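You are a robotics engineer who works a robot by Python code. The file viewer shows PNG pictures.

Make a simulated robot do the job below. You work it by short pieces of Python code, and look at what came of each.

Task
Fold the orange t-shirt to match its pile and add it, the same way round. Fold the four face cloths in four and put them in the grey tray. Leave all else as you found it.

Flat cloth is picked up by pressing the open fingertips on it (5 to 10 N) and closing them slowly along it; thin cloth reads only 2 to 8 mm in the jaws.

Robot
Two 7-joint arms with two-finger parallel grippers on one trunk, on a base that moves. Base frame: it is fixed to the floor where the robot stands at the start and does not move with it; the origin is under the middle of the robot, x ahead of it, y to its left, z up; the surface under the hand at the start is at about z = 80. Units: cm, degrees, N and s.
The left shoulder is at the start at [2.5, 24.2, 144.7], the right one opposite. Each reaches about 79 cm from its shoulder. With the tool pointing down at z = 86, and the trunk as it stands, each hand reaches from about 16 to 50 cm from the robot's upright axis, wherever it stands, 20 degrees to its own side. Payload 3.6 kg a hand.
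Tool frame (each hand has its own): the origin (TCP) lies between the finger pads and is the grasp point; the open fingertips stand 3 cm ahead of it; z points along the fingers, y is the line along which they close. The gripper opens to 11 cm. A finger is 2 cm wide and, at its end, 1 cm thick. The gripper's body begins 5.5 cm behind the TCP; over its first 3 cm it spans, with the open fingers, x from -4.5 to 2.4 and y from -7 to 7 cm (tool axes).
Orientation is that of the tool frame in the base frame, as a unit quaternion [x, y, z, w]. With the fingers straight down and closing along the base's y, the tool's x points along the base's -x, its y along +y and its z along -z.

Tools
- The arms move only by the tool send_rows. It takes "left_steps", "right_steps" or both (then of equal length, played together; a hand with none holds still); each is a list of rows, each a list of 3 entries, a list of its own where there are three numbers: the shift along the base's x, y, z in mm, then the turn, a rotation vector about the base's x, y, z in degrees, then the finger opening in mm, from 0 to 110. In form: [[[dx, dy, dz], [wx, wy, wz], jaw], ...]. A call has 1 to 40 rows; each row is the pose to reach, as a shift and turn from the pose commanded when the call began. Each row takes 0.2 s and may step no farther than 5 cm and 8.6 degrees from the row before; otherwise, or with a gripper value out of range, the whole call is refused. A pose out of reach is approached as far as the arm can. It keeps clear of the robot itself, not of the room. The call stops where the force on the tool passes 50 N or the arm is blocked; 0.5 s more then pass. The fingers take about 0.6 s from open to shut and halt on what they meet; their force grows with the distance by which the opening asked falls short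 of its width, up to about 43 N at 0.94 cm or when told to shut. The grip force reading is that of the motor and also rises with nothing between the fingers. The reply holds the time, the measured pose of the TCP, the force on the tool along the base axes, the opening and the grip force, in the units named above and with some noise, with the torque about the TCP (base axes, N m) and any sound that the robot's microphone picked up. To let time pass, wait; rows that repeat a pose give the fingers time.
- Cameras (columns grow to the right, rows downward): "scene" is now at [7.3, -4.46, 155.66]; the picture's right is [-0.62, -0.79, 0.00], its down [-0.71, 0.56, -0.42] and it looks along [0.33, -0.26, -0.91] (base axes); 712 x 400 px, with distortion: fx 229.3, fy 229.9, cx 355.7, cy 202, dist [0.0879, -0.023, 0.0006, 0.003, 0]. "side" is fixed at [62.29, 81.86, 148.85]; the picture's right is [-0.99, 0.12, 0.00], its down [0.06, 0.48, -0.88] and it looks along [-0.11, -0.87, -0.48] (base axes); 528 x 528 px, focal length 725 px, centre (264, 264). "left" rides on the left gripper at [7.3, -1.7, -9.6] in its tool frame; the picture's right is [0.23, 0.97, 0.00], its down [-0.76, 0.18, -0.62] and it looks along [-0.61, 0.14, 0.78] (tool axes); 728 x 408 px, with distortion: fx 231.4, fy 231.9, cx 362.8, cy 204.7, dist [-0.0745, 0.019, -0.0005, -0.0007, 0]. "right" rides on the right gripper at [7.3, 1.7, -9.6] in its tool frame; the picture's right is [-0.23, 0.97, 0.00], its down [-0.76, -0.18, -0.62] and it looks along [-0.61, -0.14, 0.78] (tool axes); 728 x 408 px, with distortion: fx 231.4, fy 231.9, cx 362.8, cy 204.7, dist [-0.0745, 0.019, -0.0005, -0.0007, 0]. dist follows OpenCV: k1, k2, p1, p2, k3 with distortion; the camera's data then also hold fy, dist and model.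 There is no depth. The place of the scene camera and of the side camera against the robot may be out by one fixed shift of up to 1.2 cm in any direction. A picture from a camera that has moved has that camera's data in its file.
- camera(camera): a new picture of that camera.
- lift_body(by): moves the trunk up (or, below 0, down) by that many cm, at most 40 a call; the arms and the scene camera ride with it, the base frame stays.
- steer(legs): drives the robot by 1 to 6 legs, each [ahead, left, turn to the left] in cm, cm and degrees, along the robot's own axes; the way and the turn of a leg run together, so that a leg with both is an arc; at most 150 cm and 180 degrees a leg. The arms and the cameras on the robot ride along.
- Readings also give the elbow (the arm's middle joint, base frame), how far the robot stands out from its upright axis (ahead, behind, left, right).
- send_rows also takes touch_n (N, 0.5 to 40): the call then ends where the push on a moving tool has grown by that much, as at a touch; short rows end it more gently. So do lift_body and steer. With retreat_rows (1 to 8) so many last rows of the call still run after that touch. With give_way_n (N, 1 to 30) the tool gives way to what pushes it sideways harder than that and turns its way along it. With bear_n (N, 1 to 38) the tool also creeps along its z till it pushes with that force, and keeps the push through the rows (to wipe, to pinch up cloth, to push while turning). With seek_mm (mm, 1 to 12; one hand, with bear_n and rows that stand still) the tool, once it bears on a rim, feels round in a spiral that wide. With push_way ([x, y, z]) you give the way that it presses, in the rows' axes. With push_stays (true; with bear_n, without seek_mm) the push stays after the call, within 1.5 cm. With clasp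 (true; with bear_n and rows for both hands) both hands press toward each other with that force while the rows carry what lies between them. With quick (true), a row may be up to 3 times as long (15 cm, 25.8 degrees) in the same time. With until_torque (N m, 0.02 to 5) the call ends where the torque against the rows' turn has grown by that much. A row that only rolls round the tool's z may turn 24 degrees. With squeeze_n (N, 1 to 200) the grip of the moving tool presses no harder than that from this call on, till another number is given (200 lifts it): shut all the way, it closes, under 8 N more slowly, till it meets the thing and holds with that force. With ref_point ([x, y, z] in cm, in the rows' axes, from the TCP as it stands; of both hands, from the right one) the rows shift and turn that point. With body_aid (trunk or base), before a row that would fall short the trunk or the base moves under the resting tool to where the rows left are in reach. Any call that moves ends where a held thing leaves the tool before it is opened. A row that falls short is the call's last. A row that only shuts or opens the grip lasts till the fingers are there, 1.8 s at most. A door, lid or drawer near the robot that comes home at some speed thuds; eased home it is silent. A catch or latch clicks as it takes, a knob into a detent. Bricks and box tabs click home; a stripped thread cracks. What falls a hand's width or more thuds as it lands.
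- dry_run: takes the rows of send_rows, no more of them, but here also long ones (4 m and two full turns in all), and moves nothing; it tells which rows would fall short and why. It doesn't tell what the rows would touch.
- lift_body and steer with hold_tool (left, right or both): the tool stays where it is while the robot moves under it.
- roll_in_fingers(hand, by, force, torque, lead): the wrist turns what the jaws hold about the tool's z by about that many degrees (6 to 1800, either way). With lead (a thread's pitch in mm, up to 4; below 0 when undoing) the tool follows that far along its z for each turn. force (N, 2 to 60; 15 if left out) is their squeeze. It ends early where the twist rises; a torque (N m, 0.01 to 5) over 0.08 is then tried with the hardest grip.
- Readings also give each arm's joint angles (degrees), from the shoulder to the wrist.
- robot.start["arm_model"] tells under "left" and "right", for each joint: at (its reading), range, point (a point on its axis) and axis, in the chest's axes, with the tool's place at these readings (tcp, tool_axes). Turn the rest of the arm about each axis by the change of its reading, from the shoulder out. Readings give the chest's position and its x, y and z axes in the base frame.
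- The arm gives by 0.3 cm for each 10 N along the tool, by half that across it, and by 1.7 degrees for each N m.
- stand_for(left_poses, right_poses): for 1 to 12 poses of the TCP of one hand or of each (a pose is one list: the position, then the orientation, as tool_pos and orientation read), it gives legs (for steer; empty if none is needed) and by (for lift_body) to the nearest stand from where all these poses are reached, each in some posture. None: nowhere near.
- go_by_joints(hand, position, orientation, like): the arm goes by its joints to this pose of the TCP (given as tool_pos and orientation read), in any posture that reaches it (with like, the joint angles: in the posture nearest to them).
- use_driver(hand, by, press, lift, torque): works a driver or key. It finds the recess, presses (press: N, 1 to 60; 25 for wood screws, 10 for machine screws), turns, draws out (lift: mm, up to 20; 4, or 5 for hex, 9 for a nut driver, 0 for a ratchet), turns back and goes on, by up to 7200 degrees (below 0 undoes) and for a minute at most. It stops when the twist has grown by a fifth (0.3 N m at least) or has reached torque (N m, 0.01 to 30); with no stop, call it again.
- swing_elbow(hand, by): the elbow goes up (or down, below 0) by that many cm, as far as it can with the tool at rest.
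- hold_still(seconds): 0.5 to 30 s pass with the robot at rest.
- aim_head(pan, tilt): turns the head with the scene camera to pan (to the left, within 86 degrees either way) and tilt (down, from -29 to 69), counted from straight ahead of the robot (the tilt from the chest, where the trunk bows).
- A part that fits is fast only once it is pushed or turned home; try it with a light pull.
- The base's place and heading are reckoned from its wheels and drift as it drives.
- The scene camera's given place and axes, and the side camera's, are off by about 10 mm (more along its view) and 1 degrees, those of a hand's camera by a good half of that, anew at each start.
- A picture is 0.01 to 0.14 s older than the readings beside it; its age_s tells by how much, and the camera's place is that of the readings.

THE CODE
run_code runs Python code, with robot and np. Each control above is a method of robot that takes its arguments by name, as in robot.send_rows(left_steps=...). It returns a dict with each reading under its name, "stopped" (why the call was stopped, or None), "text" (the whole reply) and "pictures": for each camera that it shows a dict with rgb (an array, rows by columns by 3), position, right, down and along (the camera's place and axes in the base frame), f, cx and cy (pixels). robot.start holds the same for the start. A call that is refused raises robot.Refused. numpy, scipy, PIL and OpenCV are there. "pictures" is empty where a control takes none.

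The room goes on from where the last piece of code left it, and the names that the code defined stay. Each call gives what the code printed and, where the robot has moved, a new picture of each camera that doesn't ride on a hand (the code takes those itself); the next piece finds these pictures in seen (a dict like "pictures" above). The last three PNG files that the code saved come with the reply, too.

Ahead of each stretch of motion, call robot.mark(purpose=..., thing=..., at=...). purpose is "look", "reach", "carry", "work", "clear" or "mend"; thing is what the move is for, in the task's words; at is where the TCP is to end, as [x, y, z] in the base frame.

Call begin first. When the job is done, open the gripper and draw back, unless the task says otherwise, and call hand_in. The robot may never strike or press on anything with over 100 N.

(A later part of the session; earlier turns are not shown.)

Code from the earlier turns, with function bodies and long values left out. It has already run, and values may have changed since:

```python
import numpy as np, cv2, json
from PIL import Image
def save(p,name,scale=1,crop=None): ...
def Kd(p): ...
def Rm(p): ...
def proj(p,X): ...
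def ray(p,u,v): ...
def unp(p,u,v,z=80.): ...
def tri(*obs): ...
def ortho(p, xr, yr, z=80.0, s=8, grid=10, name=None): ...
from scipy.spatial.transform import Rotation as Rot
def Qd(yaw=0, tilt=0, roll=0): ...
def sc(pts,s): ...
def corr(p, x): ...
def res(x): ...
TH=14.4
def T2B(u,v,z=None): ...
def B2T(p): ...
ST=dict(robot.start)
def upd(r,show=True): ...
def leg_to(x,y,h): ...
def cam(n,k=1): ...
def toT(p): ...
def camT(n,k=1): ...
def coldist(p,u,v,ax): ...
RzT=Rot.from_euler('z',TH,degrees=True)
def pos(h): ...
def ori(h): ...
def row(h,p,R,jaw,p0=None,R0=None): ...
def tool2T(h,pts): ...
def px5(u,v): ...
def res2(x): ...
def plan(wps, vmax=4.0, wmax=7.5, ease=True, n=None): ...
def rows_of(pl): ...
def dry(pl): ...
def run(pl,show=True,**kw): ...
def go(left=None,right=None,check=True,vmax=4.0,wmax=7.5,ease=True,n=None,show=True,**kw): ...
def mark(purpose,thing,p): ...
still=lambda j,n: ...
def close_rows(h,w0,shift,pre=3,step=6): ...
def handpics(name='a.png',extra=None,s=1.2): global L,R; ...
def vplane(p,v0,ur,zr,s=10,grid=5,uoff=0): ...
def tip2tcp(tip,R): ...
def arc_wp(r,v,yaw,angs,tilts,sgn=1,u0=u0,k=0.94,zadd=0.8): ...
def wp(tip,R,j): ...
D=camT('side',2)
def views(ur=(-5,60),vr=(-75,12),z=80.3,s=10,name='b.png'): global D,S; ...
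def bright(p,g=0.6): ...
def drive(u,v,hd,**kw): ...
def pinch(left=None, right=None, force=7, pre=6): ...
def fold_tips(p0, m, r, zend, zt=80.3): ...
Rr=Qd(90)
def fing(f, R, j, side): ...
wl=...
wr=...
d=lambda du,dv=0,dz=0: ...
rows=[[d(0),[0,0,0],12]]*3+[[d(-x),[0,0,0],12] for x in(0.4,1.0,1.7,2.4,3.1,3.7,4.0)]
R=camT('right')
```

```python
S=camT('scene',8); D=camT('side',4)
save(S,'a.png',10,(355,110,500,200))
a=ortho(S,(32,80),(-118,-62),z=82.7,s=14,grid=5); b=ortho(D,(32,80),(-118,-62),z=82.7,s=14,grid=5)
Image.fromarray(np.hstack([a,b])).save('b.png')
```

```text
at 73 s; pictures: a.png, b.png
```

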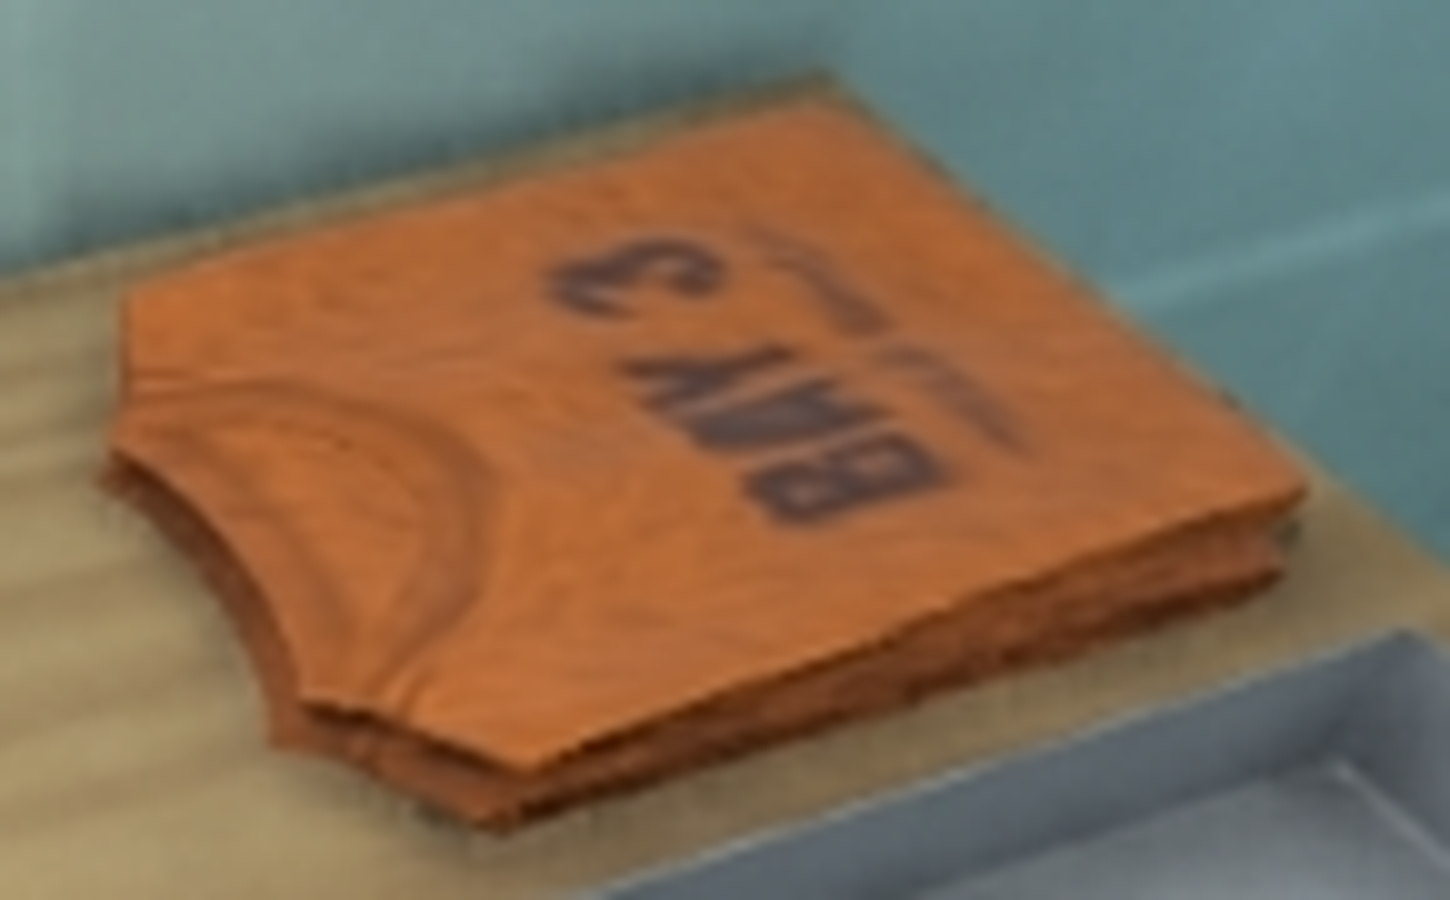

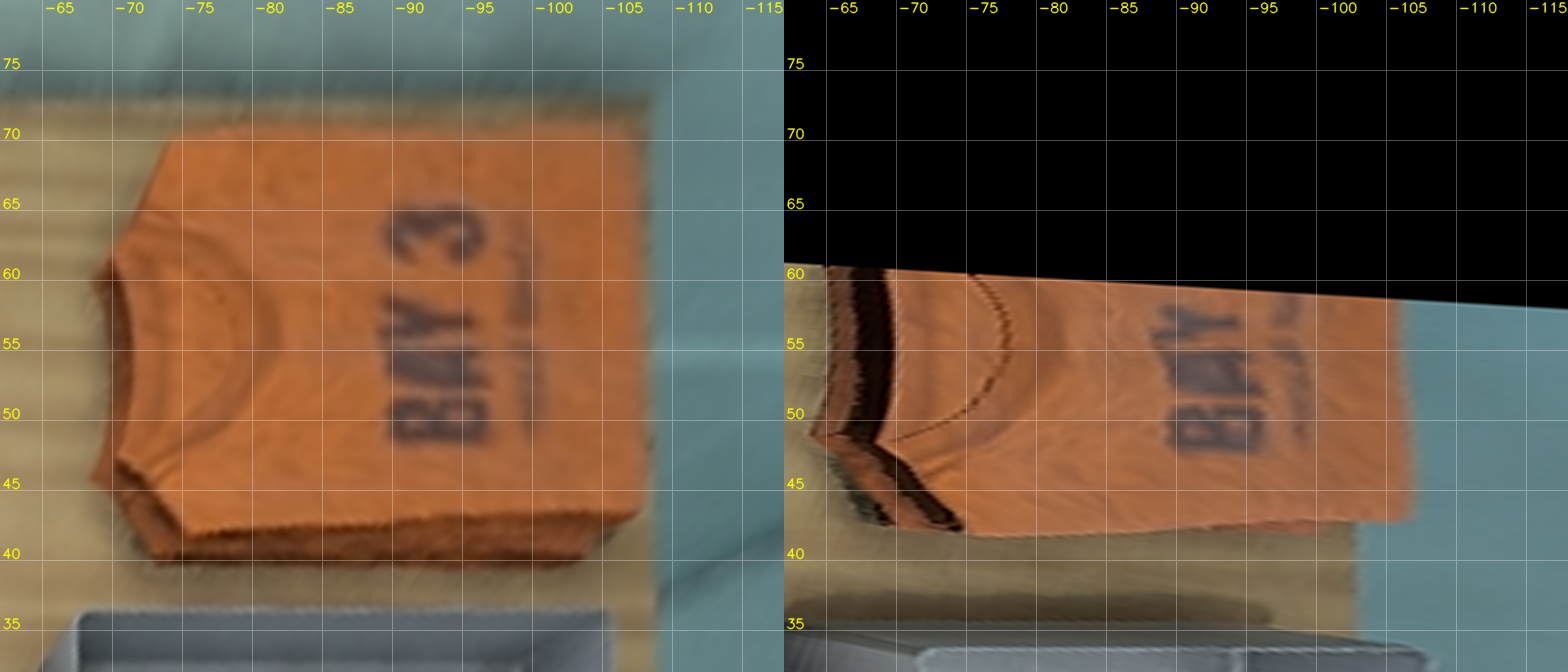

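```python
def base_now():
    b=ST['robot x, y, heading']; t=B2T(b[:2]); return np.array([t[0],t[1],b[2]-TH])
def as_here(bh,w):
    b=base_now(); Rz=Rot.from_euler('z',b[2]-bh[2],degrees=True)
    p=Rz.apply(np.array(w[0],float)-[bh[0],bh[1],0])+[b[0],b[1],0]
    return (p,Rz*w[1],w[2])
def dryat(bh,left=None,right=None):
    pl={h:[as_here(bh,w) for w in v] for h,v in(('left',left),('right',right)) if v is not None}
    return dry(pl)
RL=Qd(0);RR=Qd(180)
S1_=(-26,-7,25); S2_=(-26,-40,25)
pts=[(1,92),(1,83.3),(12,85),(0,98),(-18,111)]
print(dryat(S1_,[([5.8,v,z],RL,40) for v,z in pts],[([27,v,z],Qd(179.9),40) for v,z in pts]))
pts=[(-18,111),(-33,99),(-48,85),(-56,85),(-50,92),(-22,92),(-22,83.5)]
print(dryat(S2_,[([5.8,v,z],RL,40) for v,z in pts],[([27,v,z],Qd(179.9),40) for v,z in pts]))
```

```text
left hand would fall short: row 5 (row 5: joint 2 at its end (1 is at the shoulder); short by 5.6 cm and 0.0 degrees; no clear posture reaches the last pose from here; it does with the base -7.1 cm ahead and -7.1 to the left; with body_aid the robot looks for a place from which the rows are in reach)
left hand would fall short: row 1, 3, 4, 5 (row 1: joint 4 at its end (1 is at the shoulder); short by 30.9 cm and 1.0 degrees; another posture of the arm reaches the last pose; with body_aid the robot looks for a place from which the rows are in reach)
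at 73 s; pictures: scene, side
```

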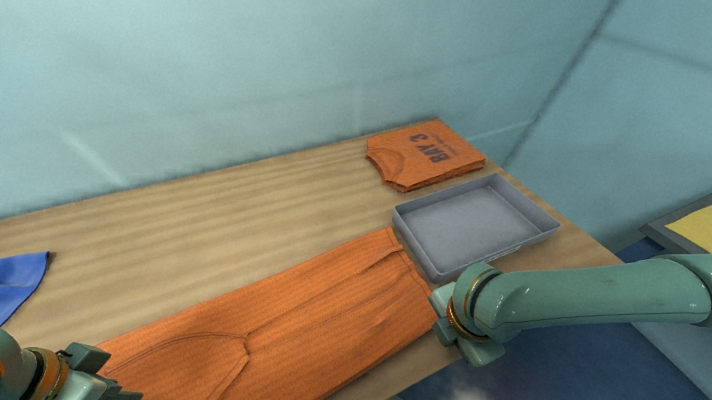

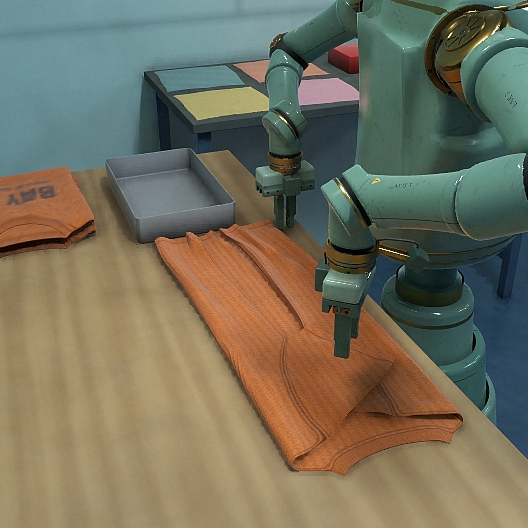

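```python
AM=robot.start['arm_model']
def rotm(a,ang):
    ang=np.asarray(ang); K=np.array([[0,-a[2],a[1]],[a[2],0,-a[0]],[-a[1],a[0],0]])
    return np.eye(3)+np.sin(ang)[...,None,None]*K+(1-np.cos(ang))[...,None,None]*(K@K)
class Arm:
    def __init__(s,h):
        m=AM[h]; s.h=h; s.q0=np.radians(m['at']); s.rng=np.array(m['range']); s.pt=np.array(m['point']); s.ax=np.array(m['axis']); s.ax/=np.linalg.norm(s.ax,axis=1)[:,None]
        s.tcp=np.array(m['tcp']); s.Rt=Rot.from_matrix(np.array(m['tool_axes']).T).as_matrix()
        s.S=s.pt[1]; s.E=s.pt[3]; s.W=s.pt[5]; s.wt=s.Rt.T@(s.W-s.tcp)
        s.q4=np.radians(np.linspace(11,144,134)); R4=rotm(s.ax[3],s.q4-s.q0[3]); s.Wq=s.E+R4@(s.W-s.E); s.dq=np.linalg.norm(s.Wq-s.S,axis=1)
    def dec(s,M,a,b,c):
        # M = Ra Rb Rc, two solutions (vectorised over M)
        t=M@c; ab=a@b; al=(ab*(b@c)-t@a)/(ab*ab-1); be=(ab*(t@a)-b@c)/(ab*ab-1); n=np.cross(a,b)
        g2=(1-al**2-be**2-2*al*be*ab)/(n@n); ok=g2>=0; g=np.sqrt(np.maximum(g2,0)); out=[]
        def ang(w,u,v):
            up=u-(u@w)[...,None]*w; vp=v-(v@w)[...,None]*w
            return np.arctan2(np.cross(up,vp)@w,(up*vp).sum(-1))
        for sg in(1,-1):
            z=al[:,None]*a+be[:,None]*b+sg*g[:,None]*n
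            tb=ang(b,np.broadcast_to(c,z.shape),z); ta=ang(a,z,t)
            Rc=np.swapaxes(rotm(a,ta)@rotm(b,tb),1,2)@M; e=np.cross(c,b); e/=np.linalg.norm(e)
            tc=ang(c,np.broadcast_to(e,z.shape),Rc@e); out.append((np.stack([ta,tb,tc],1),ok))
        return out
    def ik(s,p,R,n=48):
        W=p+R@s.wt; d=np.linalg.norm(W-s.S)
        if d>s.dq[0] or d<s.dq[-1]: return d,None
        q4=np.interp(-d,-s.dq,s.q4); R4=rotm(s.ax[3],q4-s.q0[3]); w0=(s.E+R4@(s.W-s.E)-s.S)/d; w1=(W-s.S)/d
        A=Rot.align_vectors([w1],[w0])[0].as_matrix(); M=rotm(w1,np.linspace(0,2*np.pi,n,endpoint=False))@A
        E=s.S+M@(s.E-s.S); Mw=np.swapaxes(M@R4,1,2)@R@s.Rt.T; Q=[];EE=[]
        for qa,oka in s.dec(M,*s.ax[:3]):
            for qb,okb in s.dec(Mw,*s.ax[4:]):
                q=np.degrees(np.c_[qa,np.full(n,q4-s.q0[3]),qb]+s.q0); q=(q+180)%360-180
                k=oka&okb; Q.append(q[k]); EE.append(E[k])
        return d,(np.vstack(Q),np.vstack(EE),W)
ARM={h:Arm(h) for h in('left','right')}
def chest_T(b,dz=-20):
    off=np.interp(-dz,[0,20,30],[0.3,3.5,6]); pit=np.interp(-dz,[0,20,30],[0.75,5.65,9])
    Rz=Rot.from_euler('z',b[2],degrees=True)
    return np.array([b[0],b[1],144.75+dz])+Rz.apply([off,0,0]),Rz*Rot.from_euler('y',pit,degrees=True)
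def boxd(P):
    # distance to chest (rounded box in chest axes)
    q=np.abs(P-np.array([-2,0,-17]))-np.array([7,9,18]); return np.linalg.norm(np.maximum(q,0),axis=-1)-6
def marg(h,b,w,dz=-20,full=False):
    c,Rc=chest_T(b,dz); a=ARM[h]; p=Rc.inv().apply(np.array(w[0],float)-c); R=(Rc.inv()*w[1]).as_matrix()
    d,r=a.ik(p,R)
    if r is None: return (min(a.dq[0]-d,d-a.dq[-1])*4-1,None) if full else min(a.dq[0]-d,d-a.dq[-1])*4-1
    Q,E,W=r
    if len(Q)==0: return (-30,None) if full else -30
    m=np.minimum(Q-a.rng[:,0],a.rng[:,1]-Q); m[:,3]=np.minimum(m[:,3],4*(a.dq[0]-d)); m=m.min(1)
    fr=np.linspace(0,1,6)[:,None,None]; col=boxd(E[None]*(1-fr)+W*fr).min(0)-5.5
    colh=min(boxd(p+R@np.array(x))-rr for x,rr in(([0,0,0],2),([7.3,0,-9.6],3),([0,5,-7],3),([0,-5,-7],3)))
    m=np.minimum(np.minimum(m,col*4),colh*4)
    sg=-1 if h=='left' else -1
    m=np.where(Q[:,5]*sg>0,m,-50)   # present wrist branch (joint 6 negative)
    i=np.argmax(m)
    return (m[i],np.round(Q[i]),np.round(c+Rc.apply(E[i]),1),round(d,1)) if full else m[i]
b=base_now()
for h in('left','right'): print(marg(h,b,(pos(h),ori(h)),full=True),ST[h+'_joint angles'])
import itertools
def search(lw,rw,us,vs,ths,dz=-20,top=6):
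    res=[]
    for b in itertools.product(us,vs,ths):
        m=1e9
        for h,ws in(('left',lw),('right',rw)):
            for w in ws:
                m=min(m,marg(h,b,w,dz))
                if m<-5: break
            if m<-5: break
        res.append((round(m,1),b))
    res.sort(reverse=True); return res[:top]
def two(pts,ul=5.8,ur=27): return [([ul,v,z],RL,40) for v,z in pts],[([ur,v,z],Qd(180),40) for v,z in pts]
print(search(*two([(1,83.3),(12,85),(-18,111)]),range(-34,-17,2),range(-24,2,2),range(-5,31,5)))
print(search(*two([(-18,111),(-48,85),(-55,85),(-22,83.5)]),range(-34,-17,2),range(-56,-26,2),range(-5,31,5)))
```

```text
(np.float64(2.2884252408746306), array([ -16.,   37.,    7.,  142.,  103., -150.,   62.]), array([ -6. ,   7.3, 100.5]), np.float64(25.3)) [52.9, 86.4, -85.5, 142.3, 80.7, -82.9, 58.9]
(np.float64(11.85751333046585), array([  18.,   50.,  -57.,  132.,   74., -113.,   -0.]), array([-14.6, -82.9, 103.5]), np.float64(29.8)) [48.9, 54.8, -92.3, 132.7, 71.1, -95.9, 8.3]
[(np.float64(3.4), (-20, -6, 10)), (np.float64(2.2), (-22, -10, 20)), (np.float64(2.1), (-18, -4, 5)), (np.float64(1.6), (-20, 0, 0)), (np.float64(1.6), (-22, -8, 15)), (np.float64(1.5), (-22, -12, 25))]
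[(np.float64(1.8), (-20, -48, 25)), (np.float64(1.1), (-18, -44, 15)), (np.float64(1.0), (-20, -48, 30)), (np.float64(0.9), (-20, -46, 25)), (np.float64(0.8), (-20, -40, 10)), (np.float64(0.8), (-20, -44, 20))]
at 73 s; pictures: none, as the robot has not moved
```

```python
def Ql(yaw,lean=0,tilt=0):
    # lean>0: fingers point toward +v ; tilt>0: fingers point toward +u
    return Rot.from_euler('x',lean,degrees=True)*Qd(0,tilt,yaw)
def search2(pts,us,vs,ths,ul=5.8,ur=27,dz=-20,top=5,yl=0,yr=180,cut=4):
    res=[]
    for b in itertools.product(us,vs,ths):
        m=1e9;ch=[]
        for v,z,leans in pts:
            for h,u,y in(('left',ul,yl),('right',ur,yr)):
                ms=[marg(h,b,wp([u,v,z],Ql(y,l),0),dz) for l in leans]; i=int(np.argmax(ms)); m=min(m,ms[i]); ch.append(leans[i])
            if m<cut: break
        if m>=cut: res.append((round(float(m),1),b,ch))
    res.sort(reverse=True); return res[:top]
import time; t0=time.time()
for r_ in search2([(1,80.3,[0]),(12.5,82,[0,15]),(-18,108,[-35,-20,0])],range(-30,-19,2),range(-16,2,2),range(0,26,5)): print(r_)
for r_ in search2([(-49,82,[-15,0]),(-18,108,[0,20,35]),(-57,82,[-30,-15,0])],range(-30,-19,2),range(-54,-34,2),range(0,26,5)): print(r_)
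print(time.time()-t0)
```

```text
(16.4, (-26, -6, 20), [0, 0, 0, 15, -35, 0])
(16.0, (-24, 0, 10), [0, 0, 15, 15, -35, 0])
(15.8, (-24, -2, 10), [0, 0, 15, 15, -35, 0])
(15.5, (-26, -8, 25), [0, 0, 0, 15, -35, 0])
(14.7, (-24, -2, 15), [0, 0, 15, 15, -35, 0])
(23.3, (-24, -52, 25), [-15, 0, 0, 35, -30, -15])
(22.1, (-22, -54, 25), [-15, 0, 0, 35, -30, -15])
(21.0, (-24, -48, 20), [-15, 0, 0, 35, -30, -15])
(20.8, (-24, -50, 20), [-15, 0, 0, 35, -30, -15])
(20.5, (-24, -50, 25), [-15, 0, 0, 35, -30, -15])
16.519017219543457
at 73 s; pictures: none, as the robot has not moved
```

```python
S1_=(-25,-4,15)
wl=as_here(S1_,([5.8,1,91],Qd(0),42)); wr=as_here(S1_,([27,1,91],Qd(180),42))
print(np.round(wl[0],1),np.round(wr[0],1))
mark('reach','orange t-shirt',[27,1,91])
pl=plan({'left':[([17,-16,92],Qd(-35),42),wl],'right':[([7,-62,90.5],Qd(100),25),wr]})
print(dry(pl)); assert 'every row' in dry(pl)
run(pl)
drive(*S1_)
L=camT('left',2);R=camT('right',2)
a=ortho(L,(-3,35),(-15,15),z=80.6,s=20,grid=5); b=ortho(R,(-3,35),(-15,15),z=80.6,s=20,grid=5); c=ortho(camT('side'),(-3,35),(-15,15),z=80.6,s=20,grid=5)
Image.fromarray(np.hstack([a,b,c])).save('a.png')
```

```text
[ 14.2 -45.3  91. ] [ 32.8 -55.4  91. ]
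every row is in reach
t 75.6 stopped None
  left T [ 14.23 -45.4   90.98] F [0.1, 0.0, 0.0] w 4.28 g 0.0 elb [ 23.5 -18.  110.4] q [68.8, 8.5, -93.1, 108.7, 99.3, -112.4, 122.2]
  right T [ 32.89 -55.45  91.05] F [-0.1, -0.8, 0.3] w 4.07 g 0.0 elb [ 10.4 -73.4 112.6] q [71.4, 17.8, -79.5, 76.9, 100.8, -106.4, -74.0]
  base [16.88, -31.82, 0.9] [-15.3 -35. ] chest [20.85, -32.04, 124.84] [0.9951, 0.0145, -0.0983] out [60.0, 32.0, 32.0, 38.0]
   {"left joints allow a turn about the tool's z of": [300.0, -50.0], "right joints allow a turn about the tool's z of": [250.0, -100.0]}
leg [-9.4 31.5 28.5]
t 78.4 stopped None
  left T [ 5.89  0.19 90.99] F [0.0, -0.3, 0.0] w 4.28 g 0.0 elb [  1.   28.7 110.4] q [68.7, 8.6, -93.1, 108.8, 99.2, -112.4, 122.1]
  right T [27.07  0.22 91.02] F [0.0, -0.4, 0.1] w 4.07 g 0.0 elb [ 16.  -26.3 112.6] q [71.3, 17.9, -79.5, 77.2, 100.6, -106.2, -73.7]
  base [0.48, -5.01, 29.4] [-24.5  -5. ] chest [3.58, -3.28, 124.84] [0.867, 0.4886, -0.0982] out [60.0, 32.0, 32.0, 38.0]
at 78 s; pictures: scene, side, a.png
```

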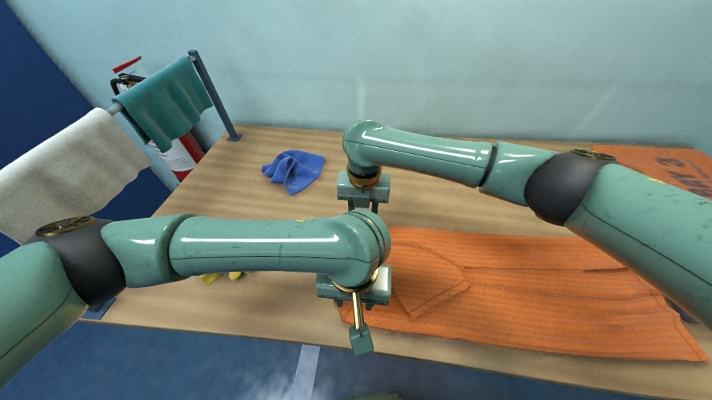

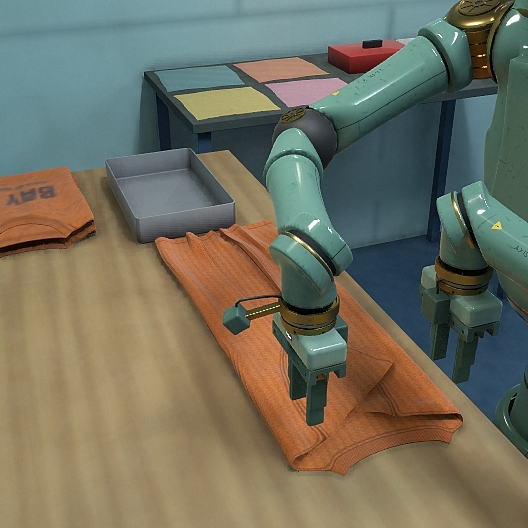

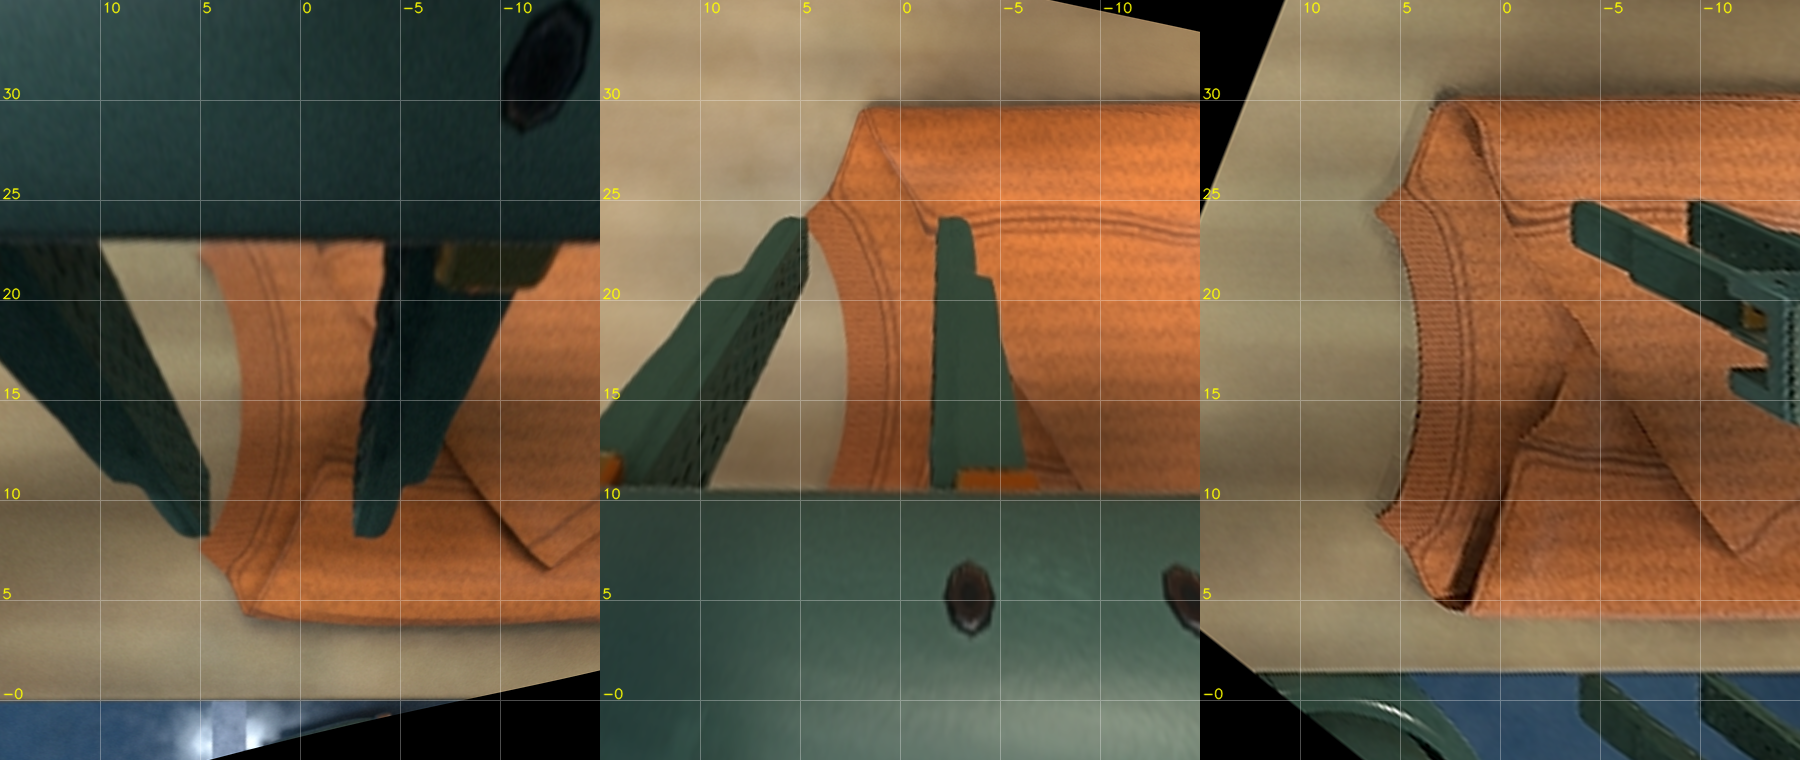

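```python
mark('reach','orange t-shirt',[27.6,-1,83.5])
go(left=[([6.0,-0.8,83.8],Qd(0),40)],right=[([27.6,-1.1,84.0],Qd(180),40)],show=False)
Lb=camT('left'); Rb=camT('right')
pinch((40,[0,0,0]),(40,[0,0,0]),force=8,pre=6)
handpics(extra=[Lb,Rb])
```

```text
t 83.7 stopped None
  left T [ 5.97 -1.   83.22] F [-0.2, -0.7, 8.5] w 0.44 g 42.8 elb [ -1.5  26.9 105.7] q [58.9, 6.7, -95.6, 98.3, 84.9, -104.1, 112.4]
  right T [27.64 -1.25 83.47] F [0.7, -2.2, 7.8] w 0.46 g 42.9 elb [ 14.1 -26.  108.9] q [63.7, 16.4, -79.2, 68.5, 89.8, -95.7, -84.1]
  base [0.51, -5.03, 29.4] [-24.5  -5. ] chest [3.53, -3.4, 124.86] [0.8672, 0.4884, -0.0973] out [60.0, 32.0, 31.0, 37.0]
   {'left_mean force': [0.18, -0.7, 6.51], 'right_mean force': [0.23, -1.62, 6.69], "left joints allow a turn about the tool's z of": [280.0, -60.0], "right joints allow a turn about the tool's z of": [250.0, -80.0]}
at 84 s; pictures: scene, side, a.png
```

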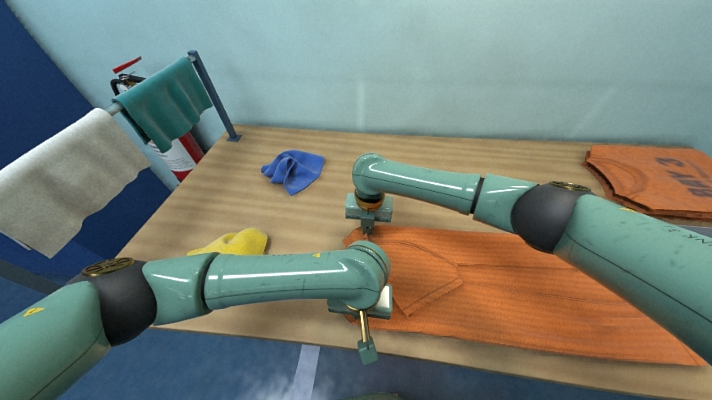

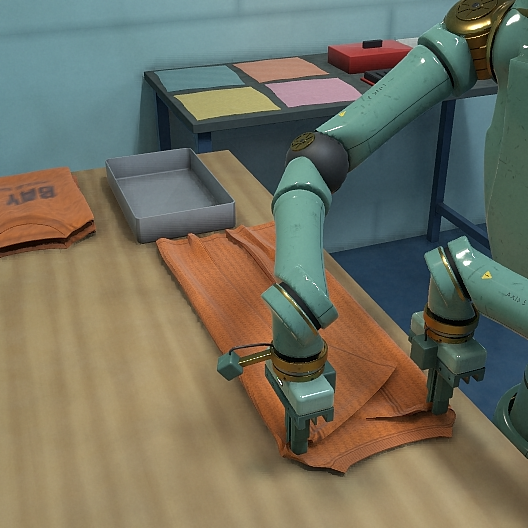

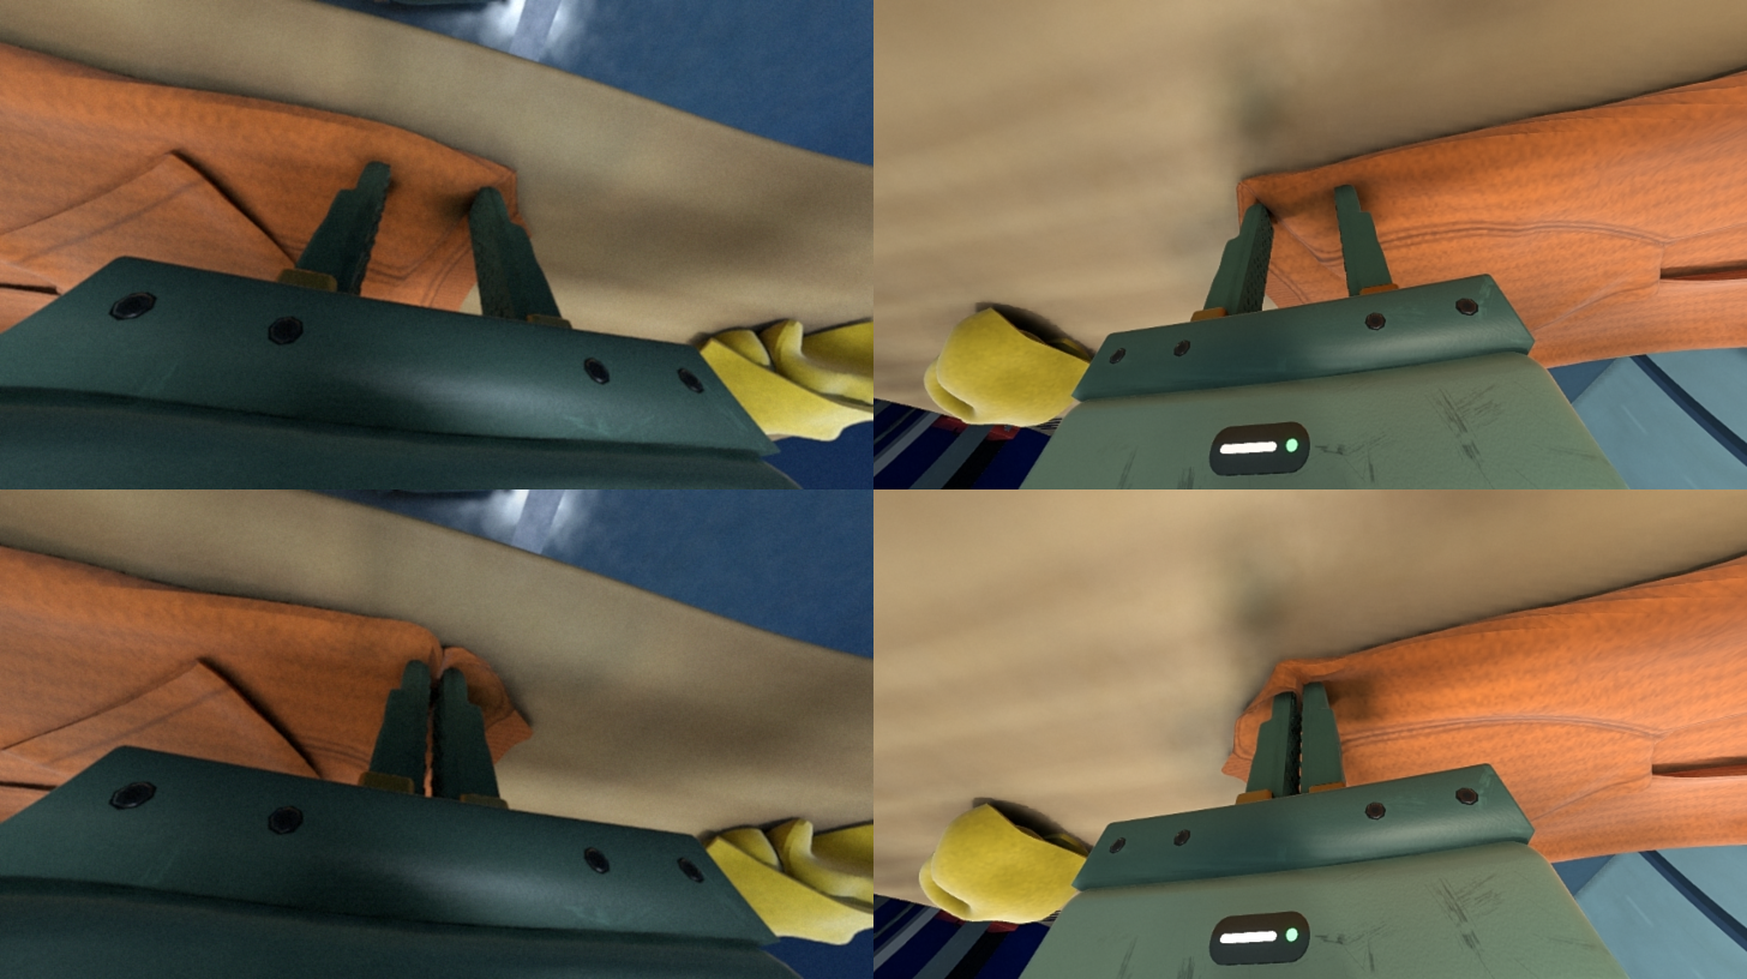

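```python
ul,ur=5.9,27.7
path=[(1,81.6,0,3),(7,81.8,0,10),(11.5,82,0,15),(8,88,0,15),(-1,99,-15,20),(-11,106,-30,26),(-18,108,-35,30)]
wl=[wp([ul,v,z],Ql(0,a),0) for v,z,a,b_ in path]; wr=[wp([ur,v,z],Ql(180,b_),0) for v,z,a,b_ in path]
b=base_now()
print([round(marg('left',b,w)) for w in wl],[round(marg('right',b,w)) for w in wr])
for S2_ in[(-24,-42,15),(-24,-45,18),(-24,-48,20),(-24,-46,22)]:
    print(S2_,[round(marg('left',S2_,w)) for w in(wl[-1],wp([ul,-49,82],Ql(0,-15),0),wp([ul,-58,82],Ql(0,-30),0),wp([ul,-21,80.5],Ql(0,0),0))],[round(marg('right',S2_,w)) for w in(wr[-1],wp([ur,-49,82],Ql(180,0),0),wp([ur,-21,80.5],Ql(180,0),0))])
pl=plan({'left':wl,'right':wr},vmax=3.2)
t=dry(pl); print(t,len(pl['left']))
assert 'every row' in t
mark('work','orange t-shirt',wr[-1][0])
run(pl)
handpics()
```

```text
[33, 35, 32, 27, 24, 22, 16] [29, 22, 16, 32, 49, 39, 33]
(-24, -42, 15) [19, 21, 14, 31] [28, 51, -11]
(-24, -45, 18) [21, 23, 16, 34] [25, 51, -15]
(-24, -48, 20) [18, 26, 20, 35] [20, 50, -20]
(-24, -46, 22) [20, 21, 15, 37] [29, 53, -12]
every row is in reach 19
t 88.2 stopped None
  left T [  5.96 -16.16 110.14] F [0.8, 0.7, -0.1] w 0.39 g 43.4 elb [  4.3  21.5 115.1] q [75.8, -5.9, -73.1, 107.5, 102.5, -93.9, 120.6]
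  right T [ 27.64 -19.48 110.19] F [-0.1, -0.7, -0.7] w 0.44 g 43.7 elb [  8.3 -49.3 119.4] q [69.1, 64.3, -52.9, 106.4, 130.4, -97.4, -97.0]
  base [0.5, -5.03, 29.4] [-24.5  -5. ] chest [3.59, -3.34, 124.91] [0.8672, 0.4883, -0.0979] out [55.0, 32.0, 30.0, 59.0]
   {"left joints allow a turn about the tool's z of": [300.0, -50.0], "right joints allow a turn about the tool's z of": [280.0, -110.0]}
at 90 s; pictures: scene, side, a.png
```

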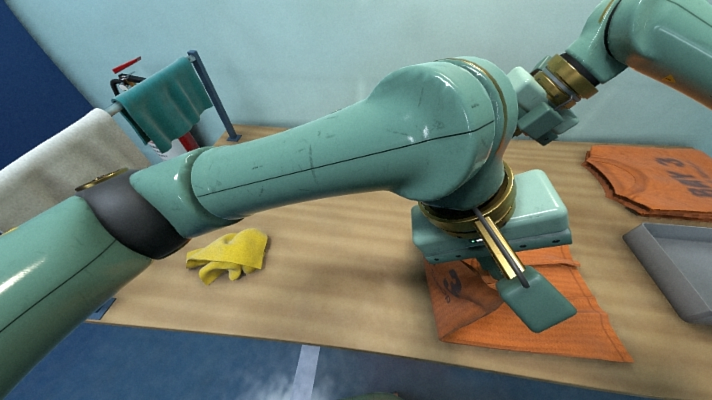

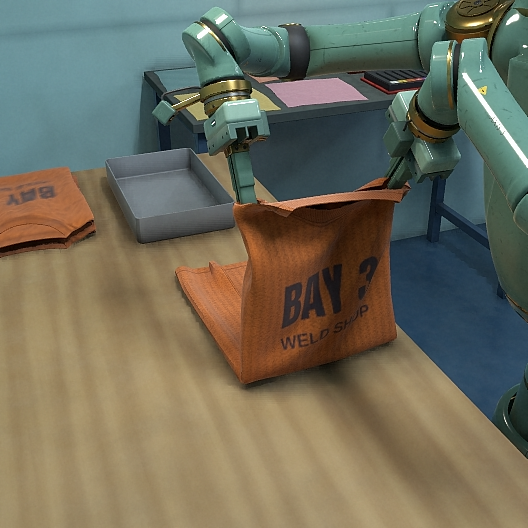

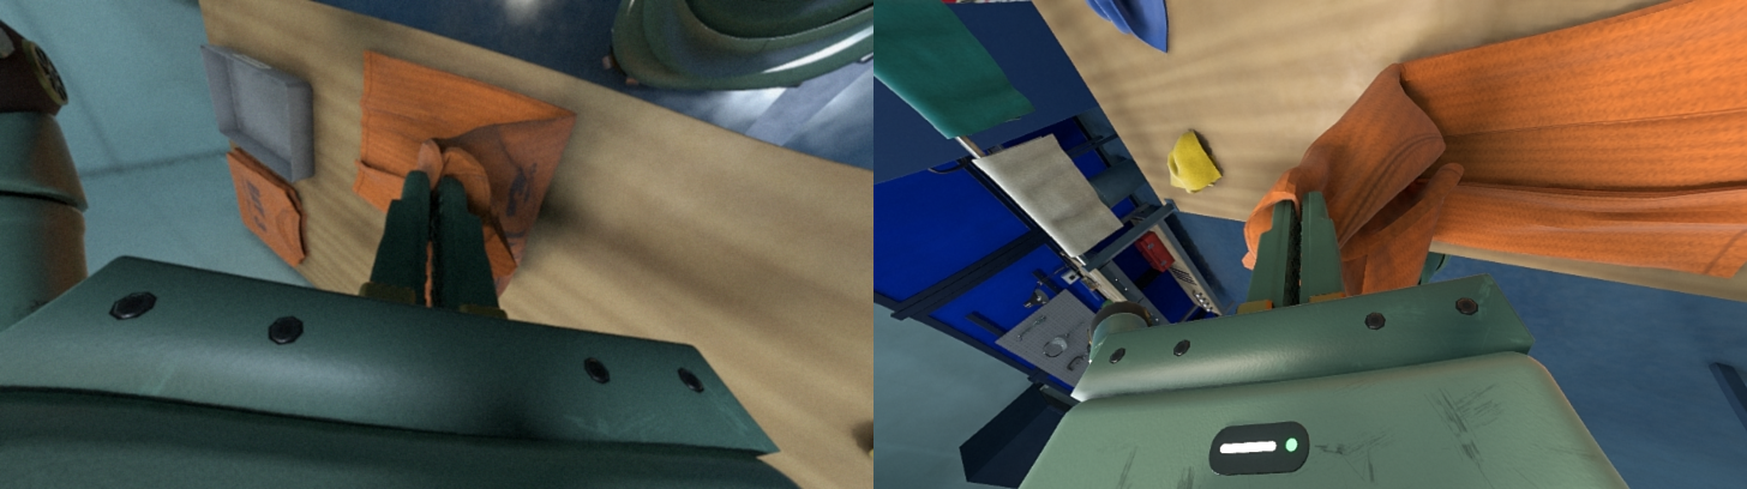

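```python
b=base_now(); S2_=np.array([-24.5,-42,17])
cur={h:(pos(h),ori(h),0) for h in('left','right')}
print([(round(marg('left',b+(S2_-b)*f,cur['left'])),round(marg('right',b+(S2_-b)*f,cur['right']))) for f in np.linspace(0,1,7)])
drive(*S2_,hold_tool='both')
views(ur=(-5,45),vr=(-70,0),s=12); handpics()
```

```text
[(17, 34), (22, 38), (22, 40), (18, 45), (17, 51), (19, 44), (23, 30)]
leg [-10.2 -35.6   2. ]
t 98.8 stopped None
  left T [  5.87 -15.39 110.05] F [0.5, 0.3, 0.2] w 0.39 g 42.9 elb [-16.2  11.6 116.2] q [65.2, 54.6, -50.8, 121.8, 138.9, -103.1, 78.7]
  right T [ 27.66 -18.57 110.16] F [0.0, -0.8, -0.6] w 0.44 g 42.8 elb [ 17.6 -54.3 119.5] q [83.9, 5.7, -65.6, 68.3, 106.0, -92.9, -78.3]
  base [9.4, -40.75, 31.4] [-24.7 -41.8] chest [12.6, -38.42, 124.87] [0.8474, 0.5217, -0.0984] out [64.0, 33.0, 56.0, 32.0]
at 100 s; pictures: scene, side, b.png, a.png
```

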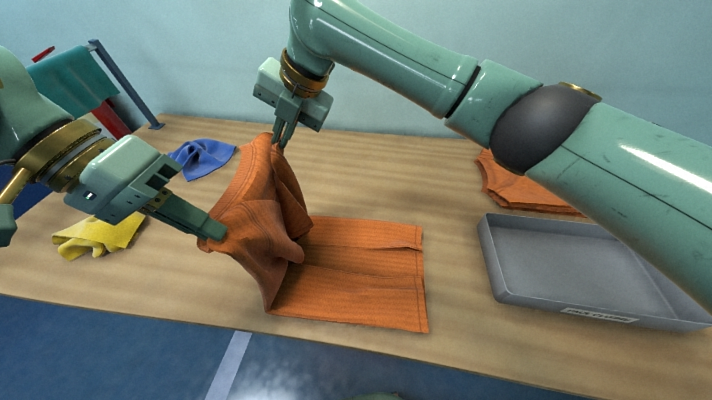

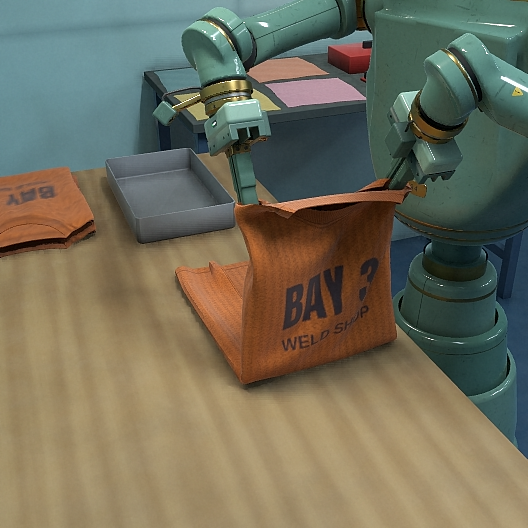

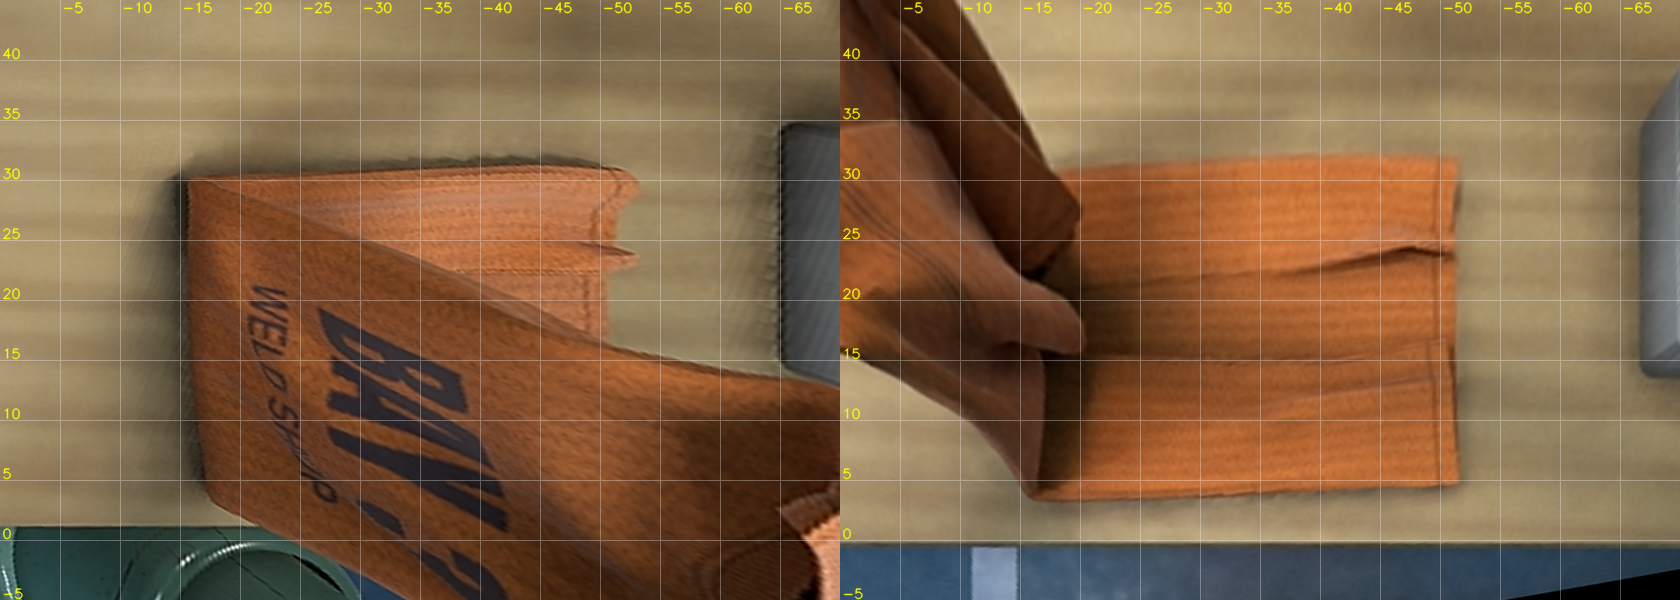

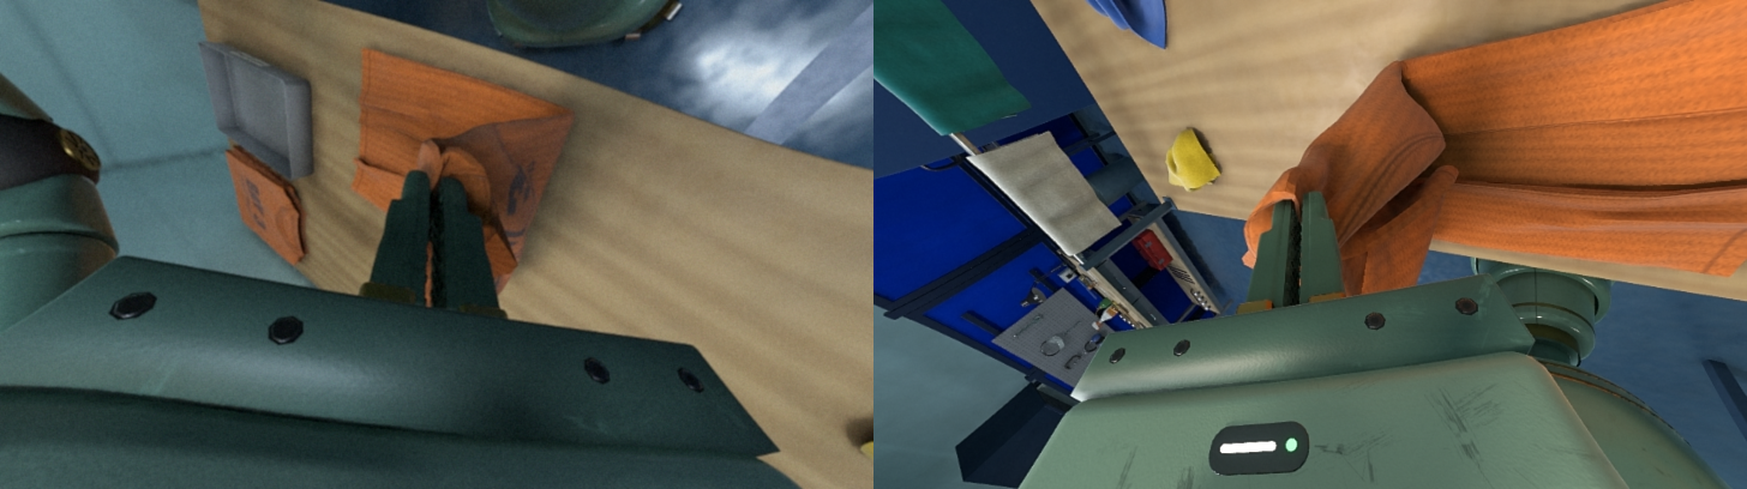

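```python
path=[(-24,105,-32,22,0.1),(-32,97.6,-26,12,0.35),(-40,89.6,-20,4,0.65),(-45.5,84.2,-15,0,0.85),(-47.5,82.6,-14,0,0.9)]
wl=[wp([ul+du,v,z],Ql(0,a),0) for v,z,a,b_,du in path]; wr=[wp([ur+du,v,z+0.15],Ql(180,b_),0) for v,z,a,b_,du in path]
mark('work','orange t-shirt',wr[-1][0])
go(left=wl,right=wr,vmax=3.0)
views(ur=(-5,45),vr=(-70,0),s=12,z=81); handpics()
```

```text
t 104.1 stopped None
  left T [  6.78 -46.82  85.57] F [0.2, 0.9, 1.5] w 0.39 g 42.8 elb [ -3.5 -15.1 103.3] q [51.6, -4.3, -86.7, 90.2, 79.7, -98.5, 103.6]
  right T [ 28.58 -47.51  85.79] F [-0.6, -0.3, 0.6] w 0.44 g 43.1 elb [ 14.5 -72.2 110.9] q [63.0, 37.5, -77.8, 86.6, 94.1, -95.9, -85.5]
  base [9.4, -40.74, 31.4] [-24.7 -41.8] chest [12.61, -38.46, 124.82] [0.8474, 0.5217, -0.0985] out [58.0, 33.0, 30.0, 48.0]
   {"left joints allow a turn about the tool's z of": [270.0, -70.0], "right joints allow a turn about the tool's z of": [260.0, -80.0]}
at 107 s; pictures: scene, side, b.png, a.png
```

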